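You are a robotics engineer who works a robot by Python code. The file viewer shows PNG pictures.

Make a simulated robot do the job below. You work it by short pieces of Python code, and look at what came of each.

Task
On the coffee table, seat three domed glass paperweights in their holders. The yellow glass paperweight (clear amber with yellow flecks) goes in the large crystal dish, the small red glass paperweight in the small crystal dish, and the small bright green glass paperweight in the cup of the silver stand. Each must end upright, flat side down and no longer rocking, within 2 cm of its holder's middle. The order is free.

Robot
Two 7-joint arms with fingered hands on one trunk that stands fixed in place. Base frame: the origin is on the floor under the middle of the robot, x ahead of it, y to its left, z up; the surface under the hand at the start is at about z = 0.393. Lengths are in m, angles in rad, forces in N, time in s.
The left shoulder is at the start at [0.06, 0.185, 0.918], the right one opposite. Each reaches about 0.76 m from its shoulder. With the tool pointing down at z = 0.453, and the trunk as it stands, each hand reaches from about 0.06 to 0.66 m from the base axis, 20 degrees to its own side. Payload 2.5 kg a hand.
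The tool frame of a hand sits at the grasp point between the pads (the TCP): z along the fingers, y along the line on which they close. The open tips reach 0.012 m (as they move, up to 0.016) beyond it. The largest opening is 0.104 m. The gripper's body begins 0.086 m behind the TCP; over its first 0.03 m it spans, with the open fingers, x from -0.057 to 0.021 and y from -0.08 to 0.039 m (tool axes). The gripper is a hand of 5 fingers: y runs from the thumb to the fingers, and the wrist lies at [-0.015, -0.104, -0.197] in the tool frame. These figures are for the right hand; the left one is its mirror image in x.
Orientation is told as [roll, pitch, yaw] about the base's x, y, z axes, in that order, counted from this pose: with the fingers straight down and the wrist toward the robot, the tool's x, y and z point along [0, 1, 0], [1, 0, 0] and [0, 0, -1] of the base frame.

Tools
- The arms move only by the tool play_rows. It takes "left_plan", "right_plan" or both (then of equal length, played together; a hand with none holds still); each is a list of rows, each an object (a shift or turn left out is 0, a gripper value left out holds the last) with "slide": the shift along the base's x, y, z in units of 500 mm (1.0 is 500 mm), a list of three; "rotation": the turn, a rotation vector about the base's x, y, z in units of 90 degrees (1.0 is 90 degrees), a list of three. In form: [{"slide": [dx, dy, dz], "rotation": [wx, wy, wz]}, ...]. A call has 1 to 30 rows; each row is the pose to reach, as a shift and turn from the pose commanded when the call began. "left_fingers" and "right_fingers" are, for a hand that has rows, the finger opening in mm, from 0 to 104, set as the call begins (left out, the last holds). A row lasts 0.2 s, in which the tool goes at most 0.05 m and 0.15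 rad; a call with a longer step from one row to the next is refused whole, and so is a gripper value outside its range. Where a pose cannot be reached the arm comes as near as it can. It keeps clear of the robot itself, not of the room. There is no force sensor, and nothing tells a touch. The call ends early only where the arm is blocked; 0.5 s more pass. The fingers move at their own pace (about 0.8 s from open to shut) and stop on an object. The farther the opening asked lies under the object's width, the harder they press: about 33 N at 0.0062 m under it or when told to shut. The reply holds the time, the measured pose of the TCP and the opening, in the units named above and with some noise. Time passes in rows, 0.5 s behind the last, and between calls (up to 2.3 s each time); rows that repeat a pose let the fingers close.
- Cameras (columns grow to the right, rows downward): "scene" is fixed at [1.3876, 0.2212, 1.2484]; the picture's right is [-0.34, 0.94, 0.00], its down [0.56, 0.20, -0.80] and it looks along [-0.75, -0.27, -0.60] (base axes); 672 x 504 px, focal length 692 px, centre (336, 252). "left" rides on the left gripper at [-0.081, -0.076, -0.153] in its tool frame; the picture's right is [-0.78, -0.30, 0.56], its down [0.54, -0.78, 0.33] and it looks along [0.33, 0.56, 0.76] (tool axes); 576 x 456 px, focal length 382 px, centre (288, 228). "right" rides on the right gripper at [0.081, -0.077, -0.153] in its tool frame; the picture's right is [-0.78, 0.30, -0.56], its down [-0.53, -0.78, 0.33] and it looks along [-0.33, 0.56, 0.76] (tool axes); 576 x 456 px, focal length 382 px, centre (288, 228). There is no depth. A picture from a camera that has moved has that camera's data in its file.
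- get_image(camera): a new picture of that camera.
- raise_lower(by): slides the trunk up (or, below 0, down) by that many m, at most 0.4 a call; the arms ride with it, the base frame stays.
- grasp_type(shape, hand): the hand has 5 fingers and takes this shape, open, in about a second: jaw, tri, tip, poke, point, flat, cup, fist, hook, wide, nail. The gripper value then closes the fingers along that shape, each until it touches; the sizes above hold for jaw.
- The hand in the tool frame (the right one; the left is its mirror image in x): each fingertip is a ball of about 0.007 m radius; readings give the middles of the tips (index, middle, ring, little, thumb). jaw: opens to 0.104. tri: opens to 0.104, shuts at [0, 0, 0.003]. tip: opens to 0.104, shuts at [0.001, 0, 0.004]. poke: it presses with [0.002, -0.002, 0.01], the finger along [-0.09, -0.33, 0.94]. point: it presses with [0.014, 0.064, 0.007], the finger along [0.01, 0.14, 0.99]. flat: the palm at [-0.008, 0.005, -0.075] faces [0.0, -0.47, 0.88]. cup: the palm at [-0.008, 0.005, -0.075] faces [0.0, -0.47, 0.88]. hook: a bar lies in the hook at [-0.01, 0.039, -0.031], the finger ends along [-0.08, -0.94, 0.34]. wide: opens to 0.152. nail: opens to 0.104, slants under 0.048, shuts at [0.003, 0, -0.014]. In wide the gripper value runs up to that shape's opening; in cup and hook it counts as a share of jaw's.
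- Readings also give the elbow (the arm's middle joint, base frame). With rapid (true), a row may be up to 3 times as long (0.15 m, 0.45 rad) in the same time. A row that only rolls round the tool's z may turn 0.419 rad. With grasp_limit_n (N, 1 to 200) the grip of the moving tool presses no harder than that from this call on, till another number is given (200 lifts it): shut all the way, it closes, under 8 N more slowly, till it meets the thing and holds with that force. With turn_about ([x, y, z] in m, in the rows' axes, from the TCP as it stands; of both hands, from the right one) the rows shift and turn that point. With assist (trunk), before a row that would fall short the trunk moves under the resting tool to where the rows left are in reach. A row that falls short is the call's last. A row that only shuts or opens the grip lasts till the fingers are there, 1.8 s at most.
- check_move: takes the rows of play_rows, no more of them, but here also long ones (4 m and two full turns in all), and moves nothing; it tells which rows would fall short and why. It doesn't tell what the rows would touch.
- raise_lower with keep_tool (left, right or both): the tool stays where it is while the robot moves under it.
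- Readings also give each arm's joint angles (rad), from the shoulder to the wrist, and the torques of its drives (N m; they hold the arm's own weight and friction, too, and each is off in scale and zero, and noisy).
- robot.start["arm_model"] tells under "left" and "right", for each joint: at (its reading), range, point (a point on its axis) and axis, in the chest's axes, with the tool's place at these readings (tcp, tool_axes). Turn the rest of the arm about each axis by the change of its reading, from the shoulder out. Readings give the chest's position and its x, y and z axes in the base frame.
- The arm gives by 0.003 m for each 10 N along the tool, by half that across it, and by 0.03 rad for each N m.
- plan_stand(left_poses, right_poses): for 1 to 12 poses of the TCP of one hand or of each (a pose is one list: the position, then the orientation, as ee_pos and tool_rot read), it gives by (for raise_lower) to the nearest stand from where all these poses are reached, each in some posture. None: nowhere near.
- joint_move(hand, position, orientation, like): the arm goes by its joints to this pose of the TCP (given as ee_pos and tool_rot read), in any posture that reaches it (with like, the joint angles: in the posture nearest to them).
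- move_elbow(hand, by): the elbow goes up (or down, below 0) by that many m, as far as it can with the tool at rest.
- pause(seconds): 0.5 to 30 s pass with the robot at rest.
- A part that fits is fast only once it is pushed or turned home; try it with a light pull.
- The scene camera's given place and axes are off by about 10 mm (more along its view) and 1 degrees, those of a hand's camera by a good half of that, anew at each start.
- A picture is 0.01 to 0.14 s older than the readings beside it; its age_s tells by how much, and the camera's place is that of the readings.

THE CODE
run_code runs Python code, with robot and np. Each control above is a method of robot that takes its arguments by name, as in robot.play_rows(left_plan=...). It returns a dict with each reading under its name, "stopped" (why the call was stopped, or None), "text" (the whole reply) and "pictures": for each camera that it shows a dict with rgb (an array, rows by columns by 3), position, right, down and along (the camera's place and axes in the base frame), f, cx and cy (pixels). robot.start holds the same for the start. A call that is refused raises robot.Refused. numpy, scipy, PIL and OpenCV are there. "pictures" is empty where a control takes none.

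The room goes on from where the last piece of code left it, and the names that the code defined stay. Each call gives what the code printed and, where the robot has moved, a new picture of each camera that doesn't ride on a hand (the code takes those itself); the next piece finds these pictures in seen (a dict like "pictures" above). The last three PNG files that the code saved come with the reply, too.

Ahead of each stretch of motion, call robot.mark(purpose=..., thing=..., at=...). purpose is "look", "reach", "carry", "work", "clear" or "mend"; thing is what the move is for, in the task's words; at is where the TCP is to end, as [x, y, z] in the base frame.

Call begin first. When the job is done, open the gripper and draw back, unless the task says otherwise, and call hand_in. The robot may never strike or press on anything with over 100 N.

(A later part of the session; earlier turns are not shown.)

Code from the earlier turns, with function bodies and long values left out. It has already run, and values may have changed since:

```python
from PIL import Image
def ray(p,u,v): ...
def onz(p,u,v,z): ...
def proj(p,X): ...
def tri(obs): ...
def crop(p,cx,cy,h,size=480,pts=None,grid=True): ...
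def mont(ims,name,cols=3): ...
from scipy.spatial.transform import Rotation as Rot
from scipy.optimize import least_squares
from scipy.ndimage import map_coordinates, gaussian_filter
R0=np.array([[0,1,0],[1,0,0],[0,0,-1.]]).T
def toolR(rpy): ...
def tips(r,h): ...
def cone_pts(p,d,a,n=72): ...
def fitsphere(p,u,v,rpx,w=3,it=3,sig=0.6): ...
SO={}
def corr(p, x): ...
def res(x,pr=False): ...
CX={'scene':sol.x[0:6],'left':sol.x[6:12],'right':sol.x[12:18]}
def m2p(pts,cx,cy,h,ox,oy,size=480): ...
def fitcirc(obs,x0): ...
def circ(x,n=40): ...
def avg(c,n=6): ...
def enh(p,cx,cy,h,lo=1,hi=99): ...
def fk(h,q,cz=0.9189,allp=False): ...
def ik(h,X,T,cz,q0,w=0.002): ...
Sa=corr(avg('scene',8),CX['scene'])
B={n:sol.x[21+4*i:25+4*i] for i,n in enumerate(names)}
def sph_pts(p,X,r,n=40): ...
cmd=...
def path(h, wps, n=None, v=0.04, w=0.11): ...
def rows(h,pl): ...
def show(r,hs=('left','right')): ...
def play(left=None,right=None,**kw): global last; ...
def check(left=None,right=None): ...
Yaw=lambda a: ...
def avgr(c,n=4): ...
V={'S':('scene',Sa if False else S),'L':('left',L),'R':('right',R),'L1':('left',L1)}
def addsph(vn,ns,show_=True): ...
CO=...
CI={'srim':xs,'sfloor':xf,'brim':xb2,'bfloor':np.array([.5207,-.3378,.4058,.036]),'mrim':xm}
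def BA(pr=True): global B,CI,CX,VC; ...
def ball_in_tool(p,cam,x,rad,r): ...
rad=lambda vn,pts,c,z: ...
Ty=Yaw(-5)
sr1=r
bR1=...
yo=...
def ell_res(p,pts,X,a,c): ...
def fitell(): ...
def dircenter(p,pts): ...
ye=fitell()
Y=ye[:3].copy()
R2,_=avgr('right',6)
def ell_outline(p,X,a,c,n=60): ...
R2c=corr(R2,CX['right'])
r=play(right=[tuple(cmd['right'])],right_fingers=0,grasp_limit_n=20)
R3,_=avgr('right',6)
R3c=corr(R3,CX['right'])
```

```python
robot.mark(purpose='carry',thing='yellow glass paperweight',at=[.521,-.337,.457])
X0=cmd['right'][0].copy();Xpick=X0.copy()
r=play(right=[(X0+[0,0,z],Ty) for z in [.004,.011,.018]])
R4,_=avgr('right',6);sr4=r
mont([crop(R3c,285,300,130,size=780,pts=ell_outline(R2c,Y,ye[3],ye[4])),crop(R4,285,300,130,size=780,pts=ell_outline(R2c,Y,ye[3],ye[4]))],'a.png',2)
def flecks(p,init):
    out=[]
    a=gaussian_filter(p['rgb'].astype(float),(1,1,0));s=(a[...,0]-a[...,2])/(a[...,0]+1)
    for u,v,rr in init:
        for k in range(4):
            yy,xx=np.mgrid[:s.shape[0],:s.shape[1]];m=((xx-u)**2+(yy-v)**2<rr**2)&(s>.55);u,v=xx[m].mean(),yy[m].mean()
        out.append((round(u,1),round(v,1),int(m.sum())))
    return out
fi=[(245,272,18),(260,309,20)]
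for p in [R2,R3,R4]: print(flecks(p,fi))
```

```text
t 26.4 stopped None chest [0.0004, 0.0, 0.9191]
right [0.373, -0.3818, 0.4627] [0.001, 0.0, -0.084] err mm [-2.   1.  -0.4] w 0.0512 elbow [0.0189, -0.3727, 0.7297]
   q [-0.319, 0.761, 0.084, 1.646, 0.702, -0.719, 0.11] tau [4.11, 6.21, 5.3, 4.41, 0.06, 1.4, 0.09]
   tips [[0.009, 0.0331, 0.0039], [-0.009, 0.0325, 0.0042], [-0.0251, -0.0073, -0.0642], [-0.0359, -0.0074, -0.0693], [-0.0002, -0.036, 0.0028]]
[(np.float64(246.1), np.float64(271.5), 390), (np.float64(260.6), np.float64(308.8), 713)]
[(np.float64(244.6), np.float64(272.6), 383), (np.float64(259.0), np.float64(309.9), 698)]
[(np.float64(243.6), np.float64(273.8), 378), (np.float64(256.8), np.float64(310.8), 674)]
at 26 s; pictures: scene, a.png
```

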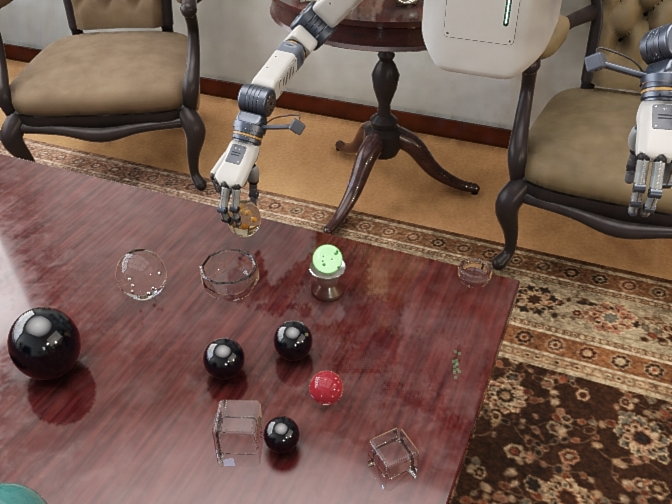

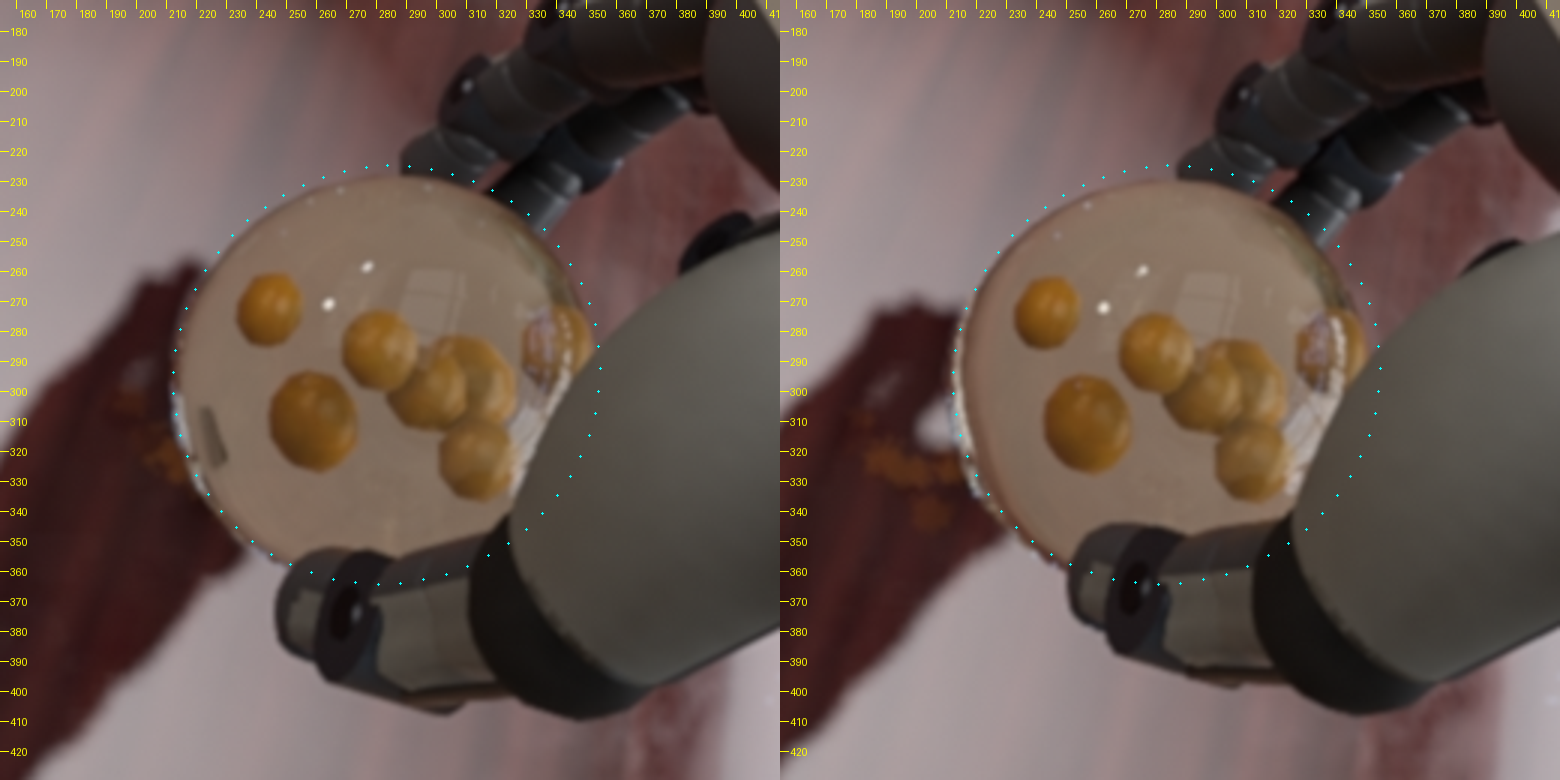

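```python
R4b,_=avgr('right',3);fb=flecks(R4b,fi);print(fb)
Tb=Yaw(3.7);dish=np.array([.5212,-.3374,0])
if abs(fb[1][0]-256.8)<1.5:
    X0=cmd['right'][0].copy();Pd=dish-Tb@np.array([0,-.001,0]);Pd[2]=.503
    w1=X0+.12*(Pd-X0);w1[2]=.495;w2=X0+.5*(Pd-X0);w2[2]=.518
    pl=path('right',[(w1,Yaw(-4)),(w2,Yaw(0)),(Pd,Tb)],v=.028);print(np.array([p[0] for p in pl]).round(3))
    r=play(right=pl)
    R5,_=avgr('right',6);sr5=r;print(flecks(R5,fi));R5c=corr(R5,CX['right'])
    S9,_=avgr('scene',4);S9c=corr(S9,CX['scene'])
    mont([crop(R5c,260,310,130,size=780,pts=np.vstack([proj(R5c,circ(CI['brim']))])),crop(S9c,230,255,50,size=780,pts=proj(S9c,circ(CI['brim'])))],'a.png',2)
```

```text
[(np.float64(243.6), np.float64(273.8), 378), (np.float64(256.8), np.float64(310.8), 677)]
[[ 0.376 -0.382  0.467]
 [ 0.381 -0.381  0.479]
 [ 0.394 -0.377  0.496]
 [ 0.415 -0.37   0.509]
 [ 0.438 -0.363  0.517]
 [ 0.463 -0.356  0.518]
 [ 0.487 -0.348  0.515]
 [ 0.507 -0.342  0.51 ]
 [ 0.519 -0.338  0.505]
 [ 0.522 -0.337  0.503]]
t 28.7 stopped None chest [0.0005, 0.0, 0.9191]
right [0.5232, -0.3383, 0.502] [0.003, 0.002, 0.06] err mm [ 1. -1. -1.] w 0.0508 elbow [0.1601, -0.3479, 0.7242]
   q [0.387, 0.648, -0.251, 1.23, 0.75, -0.897, -0.098] tau [9.49, 4.81, 4.63, 5.15, 0.06, 1.52, 0.1]
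   tips [[0.009, 0.0331, 0.0039], [-0.009, 0.0325, 0.0042], [-0.0251, -0.0045, -0.066], [-0.0372, -0.0052, -0.0704], [-0.0002, -0.036, 0.0028]]
[(np.float64(243.1), np.float64(274.7), 402), (np.float64(256.4), np.float64(311.1), 719)]
at 29 s; pictures: scene, a.png
```

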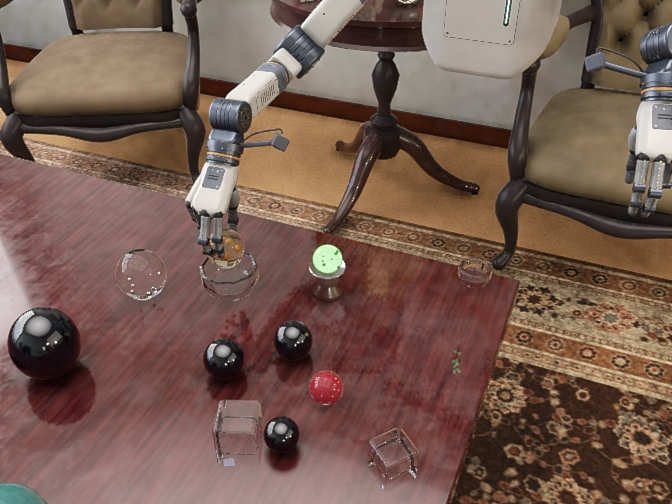

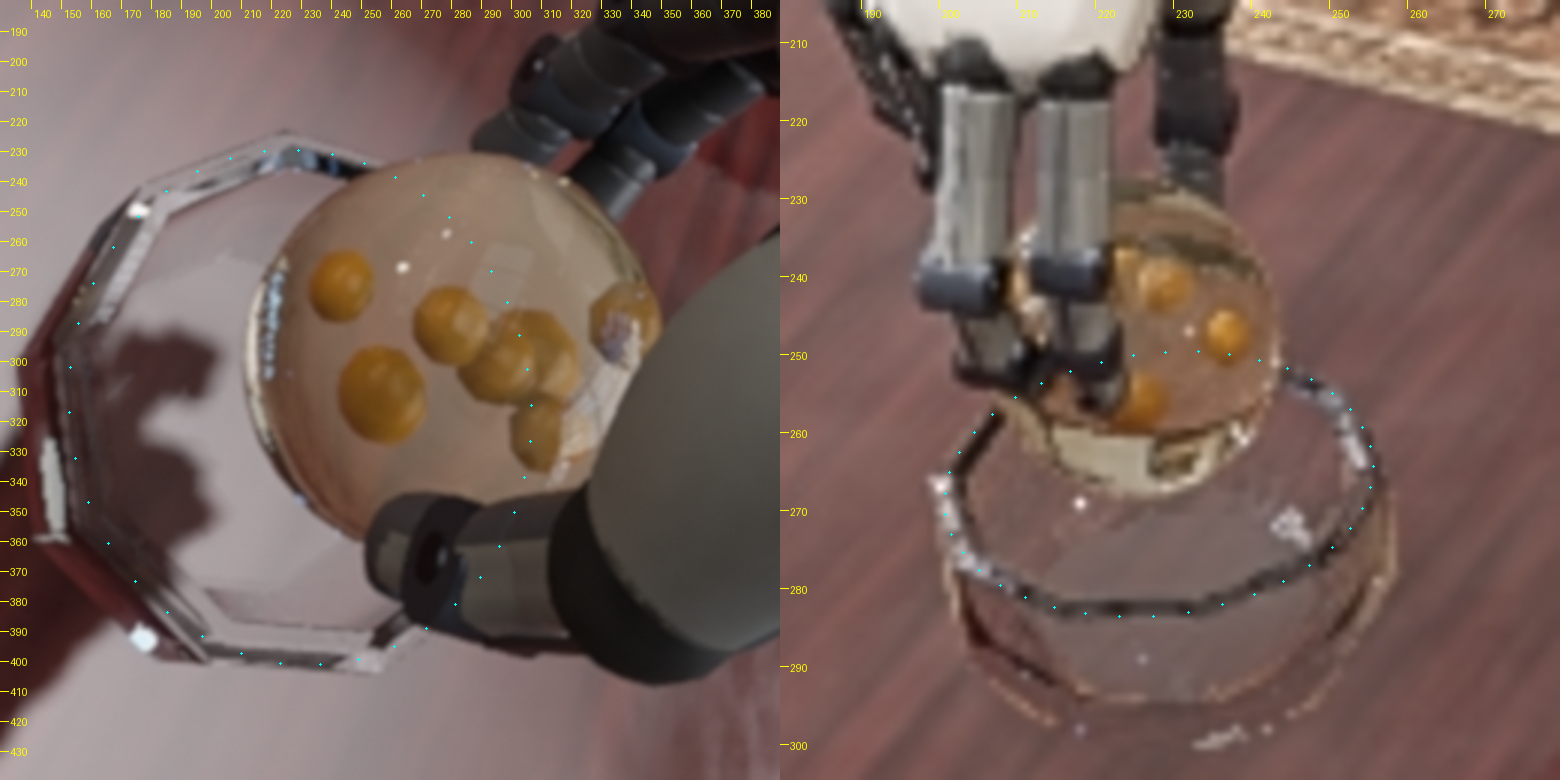

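```python
X0=cmd['right'][0].copy();Pd=X0+[-.0007,.0005,0];Pd[2]=.4597
robot.mark(purpose='carry',thing='yellow glass paperweight',at=[float(v) for v in Pd])
r=play(right=[(X0+(Pd-X0)*f_,Tb) for f_ in [.15,.42,.68,.85,.94,.98,1]])
R6,_=avgr('right',6);sr6=r;print(flecks(R6,fi));R6c=corr(R6,CX['right'])
S10,_=avgr('scene',4);S10c=corr(S10,CX['scene'])
Yt=np.array([.5212,-.3374,.4454])
mont([crop(R6c,270,305,130,size=780,pts=np.vstack([proj(R6c,circ(CI['brim']))])),crop(S10c,230,255,50,size=780,pts=np.vstack([proj(S10c,circ(CI['brim'])),ell_outline(S10c,Yt,ye[3],ye[4],30)]))],'a.png',2)
```

```text
t 30.5 stopped None chest [0.0004, 0.0, 0.9191]
right [0.5211, -0.3364, 0.4594] [0.003, 0.0, 0.06] err mm [-0.4  0.4 -0.3] w 0.0503 elbow [0.1684, -0.3296, 0.7148]
   q [0.396, 0.583, -0.276, 1.07, 0.759, -0.766, -0.18] tau [10.06, 4.47, 4.17, 5.02, 0.14, 1.36, 0.08]
   tips [[0.009, 0.0331, 0.0039], [-0.009, 0.0325, 0.0042], [-0.0251, -0.0045, -0.066], [-0.0372, -0.0052, -0.0704], [-0.0002, -0.036, 0.0028]]
[(np.float64(243.8), np.float64(275.4), 343), (np.float64(256.5), np.float64(311.1), 661)]
at 30 s; pictures: scene, a.png
```

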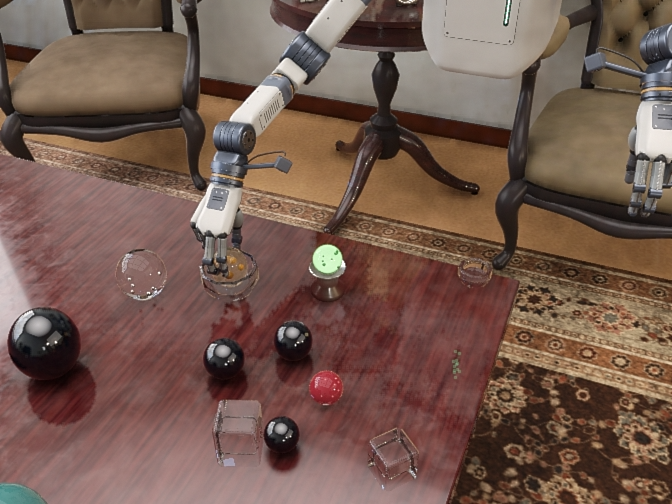

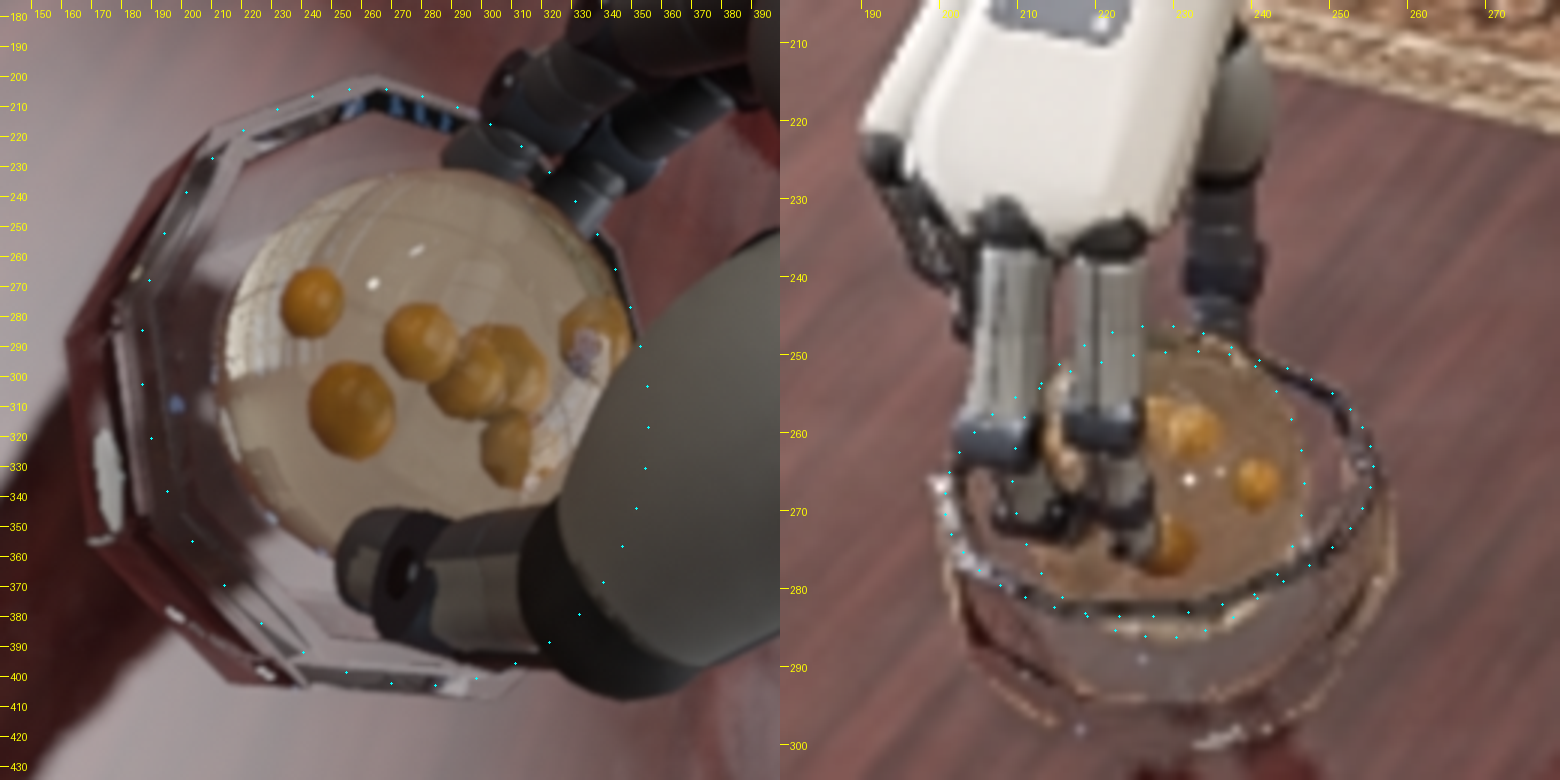

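```python
X0=cmd['right'][0].copy()
r=play(right=[(X0+[0,0,-.0022],Tb)])
R7,_=avgr('right',6);sr7=r;print(flecks(R7,fi))
mont([crop(R6,270,305,130,size=780),crop(R7,270,305,130,size=780)],'a.png',2)
```

```text
t 31.0 stopped None chest [0.0004, 0.0001, 0.9192]
right [0.522, -0.3363, 0.4568] [0.003, 0.0, 0.06] err mm [ 0.5  0.5 -0.7] w 0.0503 elbow [0.1684, -0.3296, 0.7148]
   q [0.398, 0.581, -0.278, 1.063, 0.761, -0.759, -0.185] tau [10.15, 4.31, 3.97, 4.25, 0.23, 1.43, -0.03]
   tips [[0.009, 0.0331, 0.0039], [-0.009, 0.0325, 0.0042], [-0.0251, -0.0045, -0.066], [-0.0372, -0.0052, -0.0704], [-0.0002, -0.036, 0.0028]]
[(np.float64(243.8), np.float64(275.4), 342), (np.float64(256.7), np.float64(311.2), 663)]
at 31 s; pictures: scene, a.png
```

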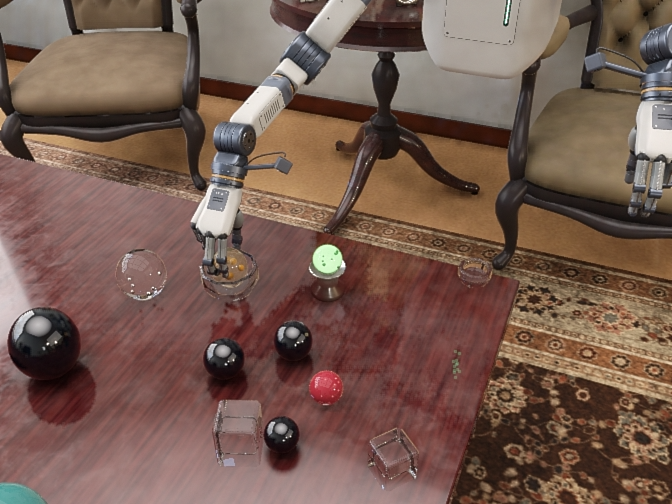

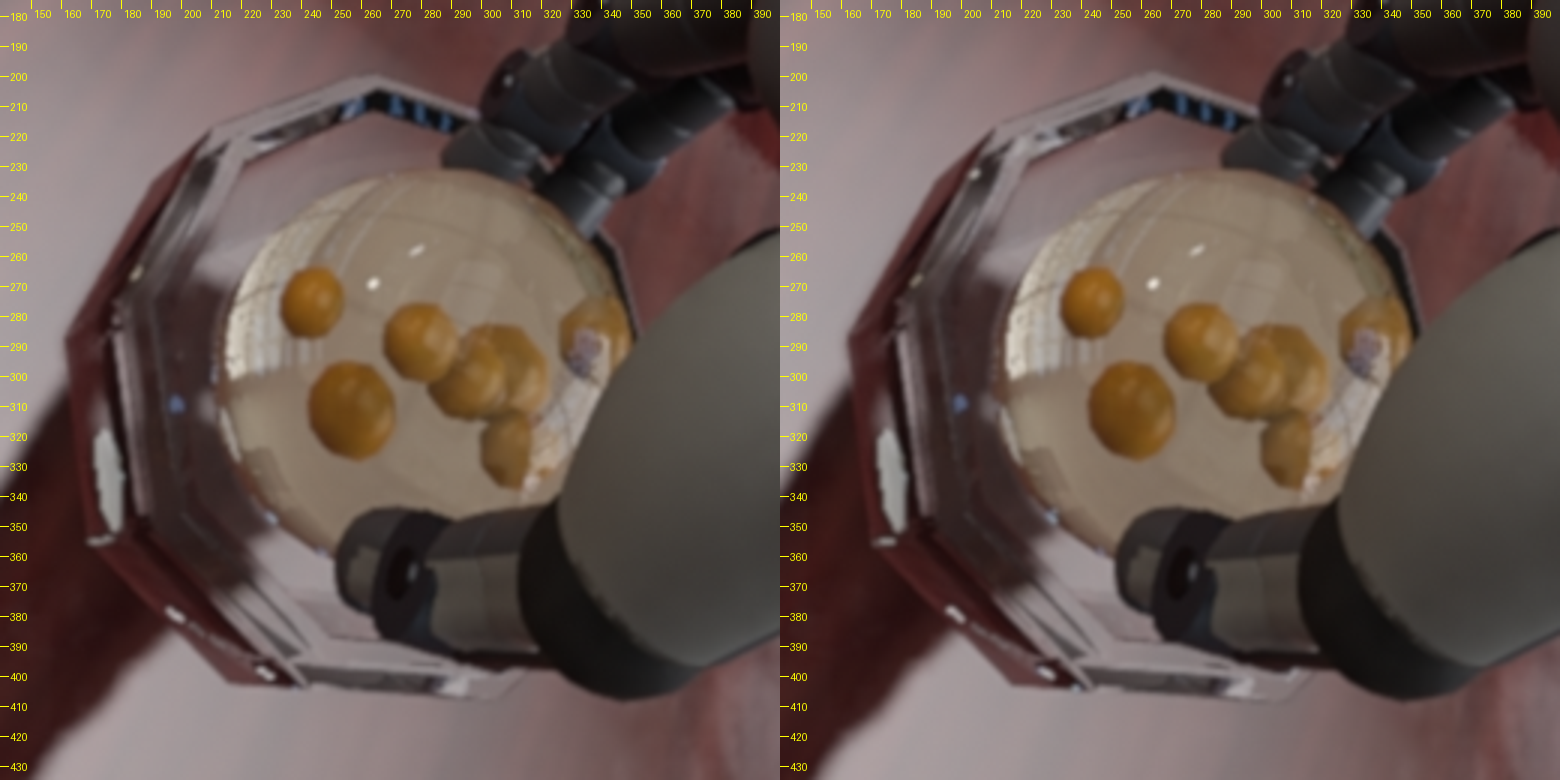

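```python
S11,_=avgr('scene',8);S11c=corr(S11,CX['scene']);R7c=corr(R7,CX['right'])
def fl(p,u,v,rr,th=.55):
    a=p['rgb'].astype(float);s=np.clip((a[...,0]-a[...,2])/(a[...,0]+1)-th+.1,0,.15)
    yy,xx=np.mgrid[:s.shape[0],:s.shape[1]]
    for k in range(5):
        m=((xx-u)**2+(yy-v)**2<rr**2)*s;u,v=(xx*m).sum()/m.sum(),(yy*m).sum()/m.sum()
    return u,v
a0=fl(Sa,253.3,225.2,4);a1=fl(S11,240.5,266.5,4);print(a0,a1)
print(tri([(VC['S'],*a0),(corr(R2,CX['right']),246.1,271.5)]),tri([(S11c,*a1),(R7c,243.8,275.4)]))
mont([crop(S11c,230,268,34,size=780,pts=[a1]),crop(Sa,243,225,34,size=780,pts=[a0])],'a.png',2)
```

```text
(np.float64(253.54106957964802), np.float64(225.36952572749297)) (np.float64(240.92473004471913), np.float64(267.31345162802955))
(array([ 0.37431083, -0.35912813,  0.43669386]), [array([0.24379987, 0.11814643]), array([1.13123368, 0.14612842])]) (array([ 0.51769595, -0.31229176,  0.44773583]), [array([-0.08939724, -0.03747858]), array([-0.35646533, -0.08896021])])
at 31 s; pictures: a.png
```

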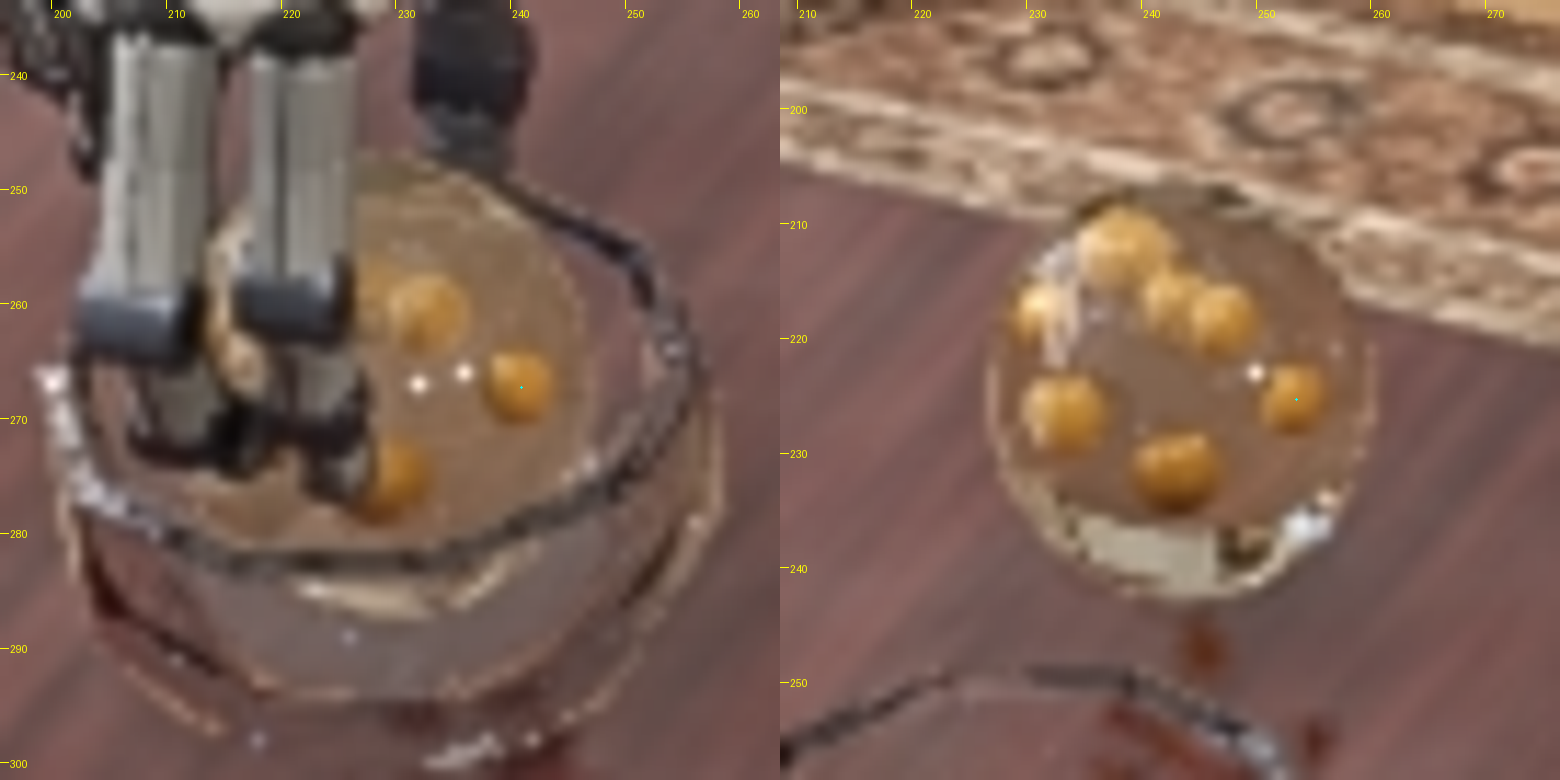

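```python
robot.mark(purpose='clear',thing='yellow glass paperweight',at=[.521,-.337,.55])
r=play(right=[tuple(cmd['right'])],right_fingers=70)
R8,_=avgr('right',6);sr8=r;print(flecks(R8,fi))
mont([crop(R7,270,305,130,size=780),crop(R8,270,305,130,size=780)],'a.png',2)
```

```text
t 32.3 stopped None chest [0.0002, 0.0002, 0.9192]
right [0.5221, -0.3364, 0.4568] [0.003, 0.0, 0.06] err mm [ 0.6  0.4 -0.7] w 0.0721 elbow [0.1649, -0.3288, 0.7142]
   q [0.398, 0.579, -0.278, 1.059, 0.761, -0.759, -0.187] tau [7.59, 3.8, 3.08, 3.27, 0.1, 0.9, 0.02]
   tips [[0.0087, 0.0423, 0.0039], [-0.0089, 0.0417, 0.0036], [-0.0244, -0.0075, -0.0576], [-0.0362, -0.0079, -0.0645], [0.001, -0.0428, 0.003]]
[(np.float64(241.0), np.float64(275.6), 339), (np.float64(255.6), np.float64(311.3), 685)]
at 32 s; pictures: scene, a.png
```

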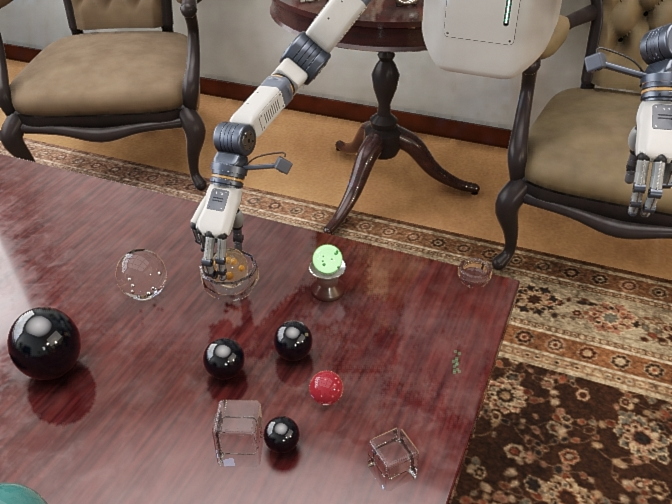

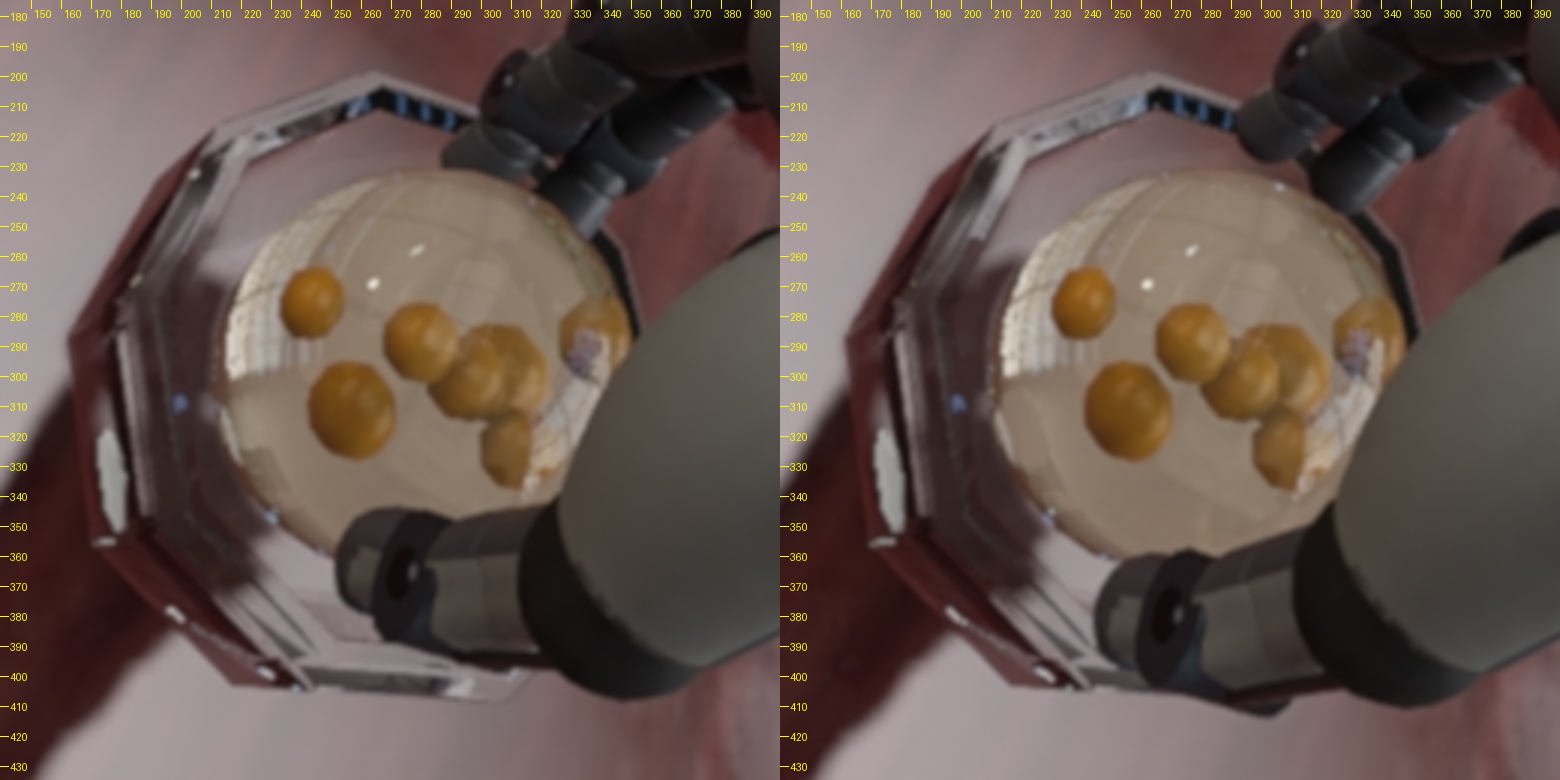

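```python
def TT(yaw,pitch,roll):
    return Rot.from_euler('xyz',np.radians([roll,-pitch,yaw])).as_matrix()@R0
T_=TT(-24,8,22);print(T_.round(3),'wrist',T_@np.array([-.015,-.104,-.197]),'cam',T_@np.array([.081,-.077,-.153]))
Rd=B['red'][:3].copy();sm=CI['mrim'][:3].copy()
qn=np.array(sr8['right_joint angles'])
for pitch,roll,yaw in [(8,22,-24),(10,22,-22),(12,20,-19),(8,28,-29)]:
    for dz in [.2,.24,.28]:
        q,e1,e2=ik('right',Rd+[0,0,.005],TT(yaw,pitch,roll),.919-dz,qn,w=.0005)
        X,T,pts,_=fk('right',q,.919-dz,True)
        print(pitch,roll,yaw,dz,round(e1,4),q.round(2),'elbow',pts[3].round(3),'wrist',pts[5].round(3))
for dz in [.2,.24]:
  for yend in [10,30,45]:
    o=np.array([0,0,dz]);Tr=TT(-22,10,22);Te=TT(yend,10,22)
    pl=[(cmd['right'][0]+[0,0,.1],Tb),(np.array([.58,-.22,.58])+o,Tr),(Rd+[0,0,.09]+o,Tr),(Rd+[0,0,.004]+o,Tr),(Rd+[-.01,0,.06]+o,Tr),(np.array([.5,.03,.49])+o,TT((yend-22)/2,10,22)),(np.array([sm[0],sm[1],.47])+o,Te),(np.array([sm[0],sm[1],.437])+o,Te),(np.array([sm[0],sm[1],.52])+o,Te)]
    print(dz,yend,robot.check_move(right_plan=rows('right',pl))['text'].split('\n')[0])
Lp,_=avgr('left',1);Image.fromarray(Lp['rgb']).save('l.png')
```

```text
[[ 0.329  0.905  0.27 ]
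 [ 0.868 -0.403  0.29 ]
 [ 0.371  0.139 -0.918]] wrist [-0.15226559 -0.02821235  0.16083921] cam [-0.08431773  0.05701106  0.15981007]
8 22 -24 0.2 0.0 [ 1.08 -0.08 -0.44  0.52  0.02 -0.75  0.95] elbow [ 0.305 -0.156  0.608] wrist [ 0.557 -0.091  0.587]
8 22 -24 0.24 0.0 [ 1.08 -0.06 -0.41  0.67  0.03 -0.9   0.91] elbow [ 0.306 -0.162  0.569] wrist [ 0.557 -0.091  0.587]
8 22 -24 0.28 0.0 [ 1.13 -0.05 -0.41  0.74  0.06 -1.01  0.89] elbow [ 0.311 -0.165  0.54 ] wrist [ 0.557 -0.091  0.587]
10 22 -22 0.2 0.0 [ 1.03 -0.07 -0.4   0.58 -0.   -0.73  0.89] elbow [ 0.301 -0.159  0.597] wrist [ 0.553 -0.095  0.583]
10 22 -22 0.24 0.0 [ 1.05 -0.05 -0.38  0.72  0.02 -0.87  0.86] elbow [ 0.302 -0.164  0.56 ] wrist [ 0.553 -0.095  0.583]
10 22 -22 0.28 0.0 [ 1.09 -0.04 -0.39  0.79  0.05 -0.99  0.85] elbow [ 0.308 -0.167  0.531] wrist [ 0.553 -0.095  0.583]
12 20 -19 0.2 0.0 [ 1.02 -0.07 -0.39  0.6  -0.01 -0.72  0.83] elbow [ 0.299 -0.16   0.594] wrist [ 0.551 -0.095  0.581]
12 20 -19 0.24 0.0 [ 1.03 -0.05 -0.38  0.74  0.02 -0.86  0.8 ] elbow [ 0.301 -0.165  0.557] wrist [ 0.551 -0.095  0.581]
12 20 -19 0.28 0.0 [ 1.08 -0.03 -0.39  0.81  0.06 -0.97  0.78] elbow [ 0.306 -0.168  0.528] wrist [ 0.551 -0.095  0.581]
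8 28 -29 0.2 0.0 [ 0.99 -0.08 -0.34  0.64 -0.08 -0.74  1.04] elbow [ 0.295 -0.158  0.587] wrist [ 0.548 -0.094  0.577]
8 28 -29 0.24 0.0 [ 1.   -0.06 -0.33  0.77 -0.05 -0.88  1.01] elbow [ 0.297 -0.162  0.55 ] wrist [ 0.548 -0.094  0.577]
8 28 -29 0.28 0.0 [ 1.05 -0.05 -0.34  0.85 -0.01 -1.    0.99] elbow [ 0.303 -0.165  0.521] wrist [ 0.548 -0.094  0.577]
0.2 10 every row is in reach
0.2 30 every row is in reach
0.2 45 every row is in reach
0.24 10 every row is in reach
0.24 30 every row is in reach
0.24 45 every row is in reach
at 32 s; pictures: scene, l.png
```

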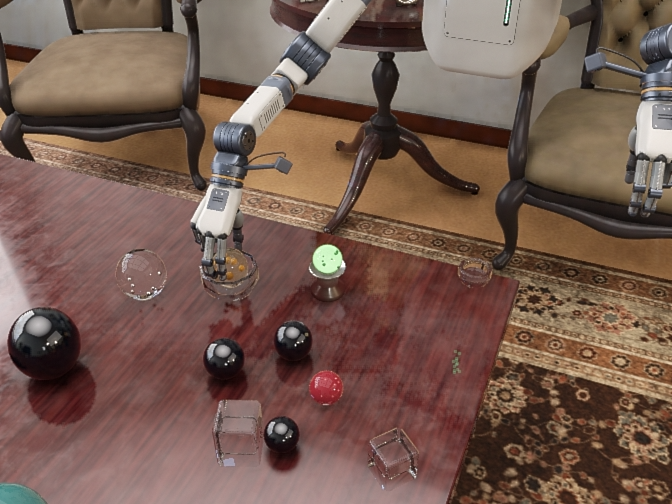

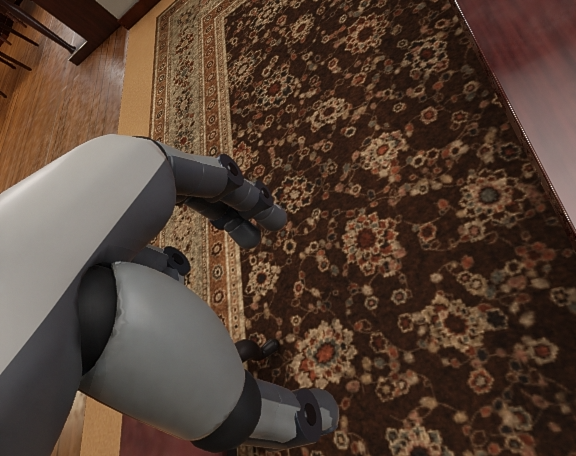

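```python
Tr=TT(-22,10,22)
X0=cmd['right'][0].copy()
pl=path('right',[(X0+[0,0,.05],Tb),(X0+[.03,.05,.10],TT(-2,2,5)),([.68,-.088,.56],Tr)],v=.042)
print(np.array([p[0] for p in pl]).round(3));check(right=pl)
robot.mark(purpose='reach',thing='small red glass paperweight',at=[float(Rd[0]),float(Rd[1]),float(Rd[2]+.005)])
r=play(right=pl)
if not r['stopped']:
    r=robot.raise_lower(by=-.2,keep_tool='right');show(r);print(r['text'][-300:])
R9,_=avgr('right',6);sr9=r;V['R9']=('right',R9)
Image.fromarray(R9['rgb']).resize((1152,912),Image.LANCZOS).save('r.png')
```

```text
[[ 0.521 -0.337  0.464]
 [ 0.521 -0.337  0.485]
 [ 0.523 -0.334  0.519]
 [ 0.538 -0.31   0.548]
 [ 0.558 -0.277  0.558]
 [ 0.58  -0.242  0.559]
 [ 0.602 -0.207  0.559]
 [ 0.624 -0.173  0.56 ]
 [ 0.646 -0.139  0.56 ]
 [ 0.665 -0.11   0.56 ]
 [ 0.676 -0.094  0.56 ]
 [ 0.68  -0.088  0.56 ]]
every row is in reach
right fingertips at the last pose, as now bent (base frame): [[0.722, -0.094, 0.567], [0.717, -0.11, 0.56], [0.65, -0.124, 0.602], [0.644, -0.135, 0.603], [0.642, -0.071, 0.549]]
t 35.2 stopped None chest [0.0002, 0.0002, 0.9189]
right [0.6808, -0.0877, 0.5626] [0.384, -0.176, -0.38] err mm [0.8 0.3 2.6] w 0.0719 elbow [0.2692, -0.178, 0.75]
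   q [0.824, -0.005, -0.361, 0.731, -0.033, -0.661, 0.871] tau [11.62, -1.59, 0.98, 4.57, -0.29, 1.12, 0.03]
   tips [[0.0087, 0.0423, 0.0039], [-0.0089, 0.0417, 0.0036], [-0.0247, -0.0071, -0.055], [-0.0355, -0.0082, -0.0623], [0.001, -0.0428, 0.003]]
t 38.9 stopped None chest [-0.0003, -0.0003, 0.7222]
left [0.3704, 0.3208, 0.4713] [0.003, 0.005, 0.207] err mm [   0.4    0.8 -198.7] w 0.0767 elbow [0.0605, 0.4566, 0.7368]
   q [0.791, 1.677, -1.066, 2.32, 0.838, -0.972, 1.143] tau [3.73, 4.16, 4.25, -0.04, -0.58, 0.43, 0.11]
   tips [[-0.0089, 0.0451, 0.0045], [0.0089, 0.045, 0.0035], [0.0254, -0.0072, -0.0557], [0.0358, -0.0082, -0.0615], [-0.0003, -0.046, 0.0028]]
right [0.68, -0.0883, 0.5613] [0.383, -0.178, -0.381] err mm [ 0.  -0.3  1.3] w 0.0719 elbow [0.3004, -0.1865, 0.5978]
   q [1.035, 0.037, -0.33, 1.14, 0.094, -1.255, 0.778] tau [11.57, -0.97, 1.5, 4.03, -0.31, 1.14, -0.03]
   tips [[0.0087, 0.0423, 0.0039], [-0.0089, 0.0417, 0.0036], [-0.0247, -0.0071, -0.055], [-0.0355, -0.0082, -0.0623], [0.001, -0.0428, 0.003]]
0.037, -0.33, 1.14, 0.094, -1.255, 0.778]
right_joint torques: [11.57, -0.97, 1.5, 4.03, -0.31, 1.14, -0.03]
right_elbow: [0.3004, -0.1865, 0.5978]
trunk travel left (down, up): [-0.113, 0.827]
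chest position: [-0.0003, -0.0003, 0.7222]
chest axes: [[1.0, 0.0, 0.0], [0.0, 1.0, 0.0], [0.0, 0.0, 1.0]]
at 39 s; pictures: scene, r.png
```

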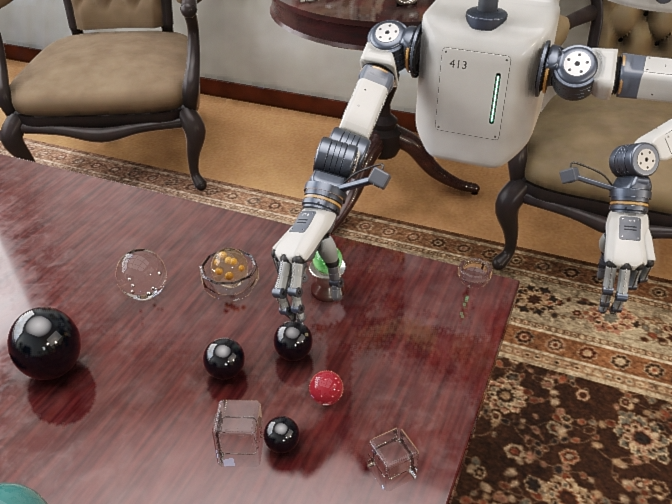

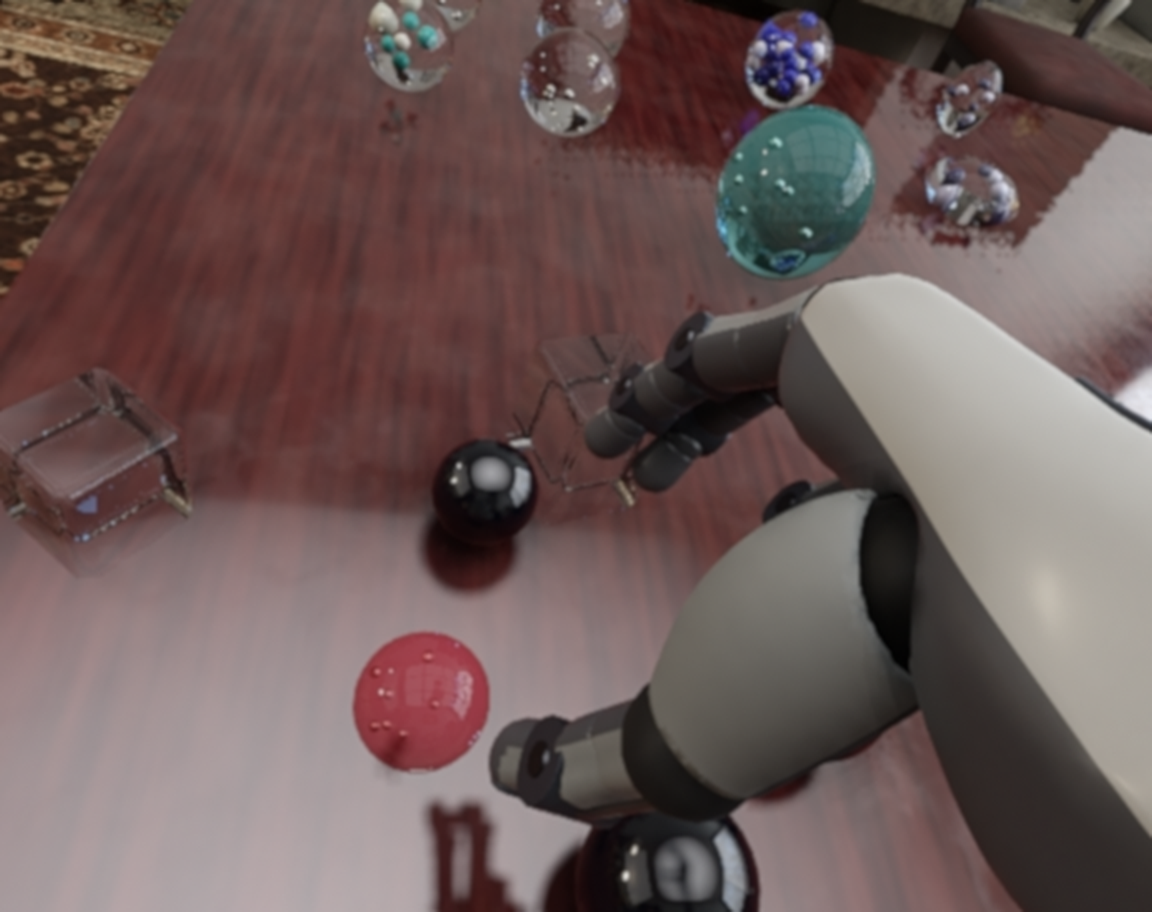

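```python
cmd['left'][0]=cmd['left'][0]+[0,0,-.2]
SO['red','R9']=fitsphere(R9,210.5,350.5,34,w=3);SO['b3','R9']=fitsphere(R9,242.5,245,26,w=2)
R9c=corr(R9,CX['right']);print(SO['red','R9'],proj(R9c,B['red'][:3]),SO['b3','R9'],proj(R9c,B['b3'][:3]))
BA()
print(ball_in_tool(R9,'right',SO['red','R9'],B['red'][3],sr9))
Rd=B['red'][:3].copy();Pr=Rd-Tr@np.array([0,-.0005,.008]);print(Pr)
pl=path('right',[(Pr+[-.005,-.004,.06],Tr),(Pr,Tr)],v=.03);check(right=pl);print(np.array([p[0] for p in pl]).round(3))
mont([crop(R9,210,350,45,size=720,pts=sph_pts(VC['R9'],Rd,B['red'][3])),crop(R9,243,245,45,size=720,pts=sph_pts(VC['R9'],B['b3'][:3],B['b3'][3]))],'a.png',2)
```

```text
[2.10834631e+02 3.49728642e+02 8.17893186e-02] [211.52394157 345.9651882 ] [2.42263833e+02 2.45299337e+02 6.81044427e-02] [241.92732451 242.74956312]
   red [ 0.7079 -0.0628  0.4205] 0.0265 bottom 0.394
   green [ 0.3636 -0.0013  0.4203] 0.0272 bottom 0.3931
   yellow [ 0.3749 -0.3825  0.4327] 0.035 bottom 0.3977
b1 R [-0.29  0.61] 0.58
   b1 [ 0.639  -0.1514  0.4267] 0.0327 bottom 0.3941
   b2 [ 0.7168 -0.2398  0.4262] 0.0327 bottom 0.3936
   b3 [ 0.815  -0.0897  0.4197] 0.0258 bottom 0.3939
   green2 [ 0.3459 -0.0535  0.4196] 0.0276 bottom 0.392
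   srim [ 0.4646 -0.1603  0.4533  0.0337] [0.7, 1.1, 0.6, 0.7]
   sfloor [ 0.4643 -0.1599  0.4458  0.017 ] [0.4, 0.3, 0.6, 0.3]
   brim [ 0.5204 -0.3367  0.4452  0.0508] [0.7, 1.2, 0.9, 1.1]
   bfloor [ 0.5211 -0.3366  0.4068  0.0356] [0.7, 0.8, 0.4]
   mrim [0.3299 0.0895 0.4234 0.0277] [0.5, 0.8]
[ 0.0057 -0.0018 -0.0012 -0.0122 -0.0247 -0.0141  0.0029 -0.0001  0.0129
 -0.0046 -0.005  -0.0084 -0.0013  0.0042 -0.0011 -0.0027 -0.0128 -0.0111
  0.0011  0.0004 -0.0015] 40.9
(array([ 0.7083, -0.0628,  0.4184]), array([-0.022 , -0.0088,  0.146 ]))
[ 0.70599899 -0.06528988  0.42790191]
every row is in reach
right fingertips at the last pose, as now bent (base frame): [[0.749, -0.071, 0.437], [0.743, -0.087, 0.43], [0.677, -0.1, 0.469], [0.671, -0.111, 0.472], [0.668, -0.048, 0.419]]
[[ 0.682 -0.086  0.556]
 [ 0.687 -0.082  0.544]
 [ 0.694 -0.076  0.523]
 [ 0.7   -0.07   0.496]
 [ 0.703 -0.067  0.469]
 [ 0.705 -0.066  0.446]
 [ 0.706 -0.065  0.432]
 [ 0.706 -0.065  0.428]]
at 39 s; pictures: scene, a.png
```

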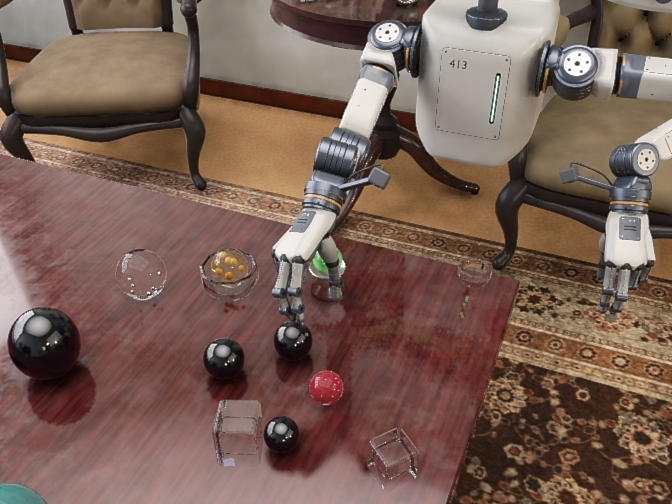

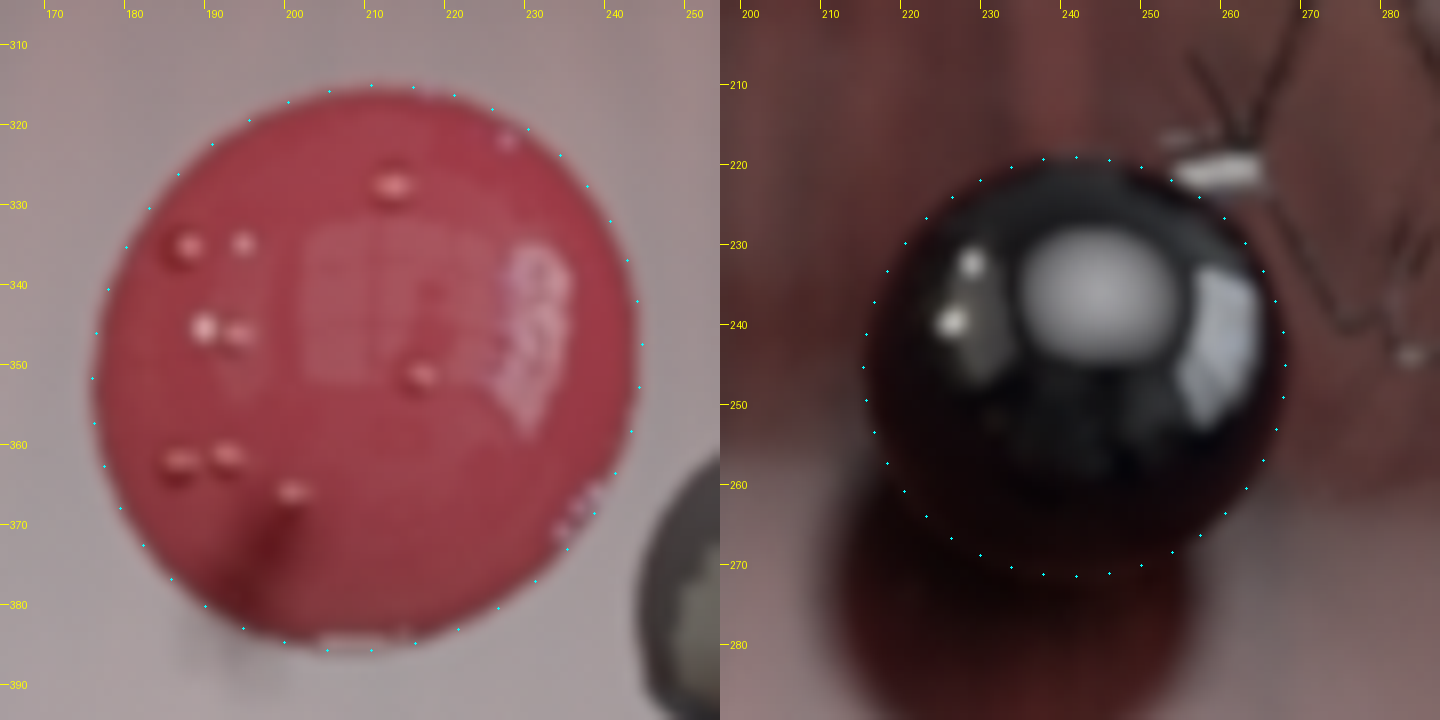

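```python
robot.mark(purpose='reach',thing='small red glass paperweight',at=[float(v) for v in Pr])
r=play(right=pl,right_fingers=77)
R10,_=avgr('right',6);sr10=r;R10c=corr(R10,CX['right'])
uv=proj(R10c,Rd);x=fitsphere(R10,uv[0],uv[1],54,w=4,it=4);xr10=x;print(x,ball_in_tool(R10,'right',x,B['red'][3],sr10))
mont([crop(R10c,285,300,130,size=1040,pts=sph_pts(R10c,Rd,B['red'][3]))],'a.png',1)
```

```text
t 41.0 stopped None chest [-0.0002, 0.0, 0.7193]
right [0.7058, -0.0655, 0.4306] [0.384, -0.177, -0.381] err mm [-0.2 -0.2  2.7] w 0.0787 elbow [0.2991, -0.1717, 0.5912]
   q [1.016, -0.021, -0.485, 0.663, 0.065, -0.773, 0.922] tau [12.46, -1.74, 1.55, 3.99, -0.28, 1.09, 0.0]
   tips [[0.0083, 0.0462, 0.004], [-0.0093, 0.0456, 0.0047], [-0.0247, -0.0071, -0.055], [-0.0355, -0.0082, -0.0623], [0.0007, -0.0466, 0.0034]]
[2.84317122e+02 2.95319907e+02 1.34476343e-01] (array([ 0.7091, -0.0634,  0.4211]), array([-0.0008,  0.0006,  0.0102]))
at 41 s; pictures: scene, a.png
```

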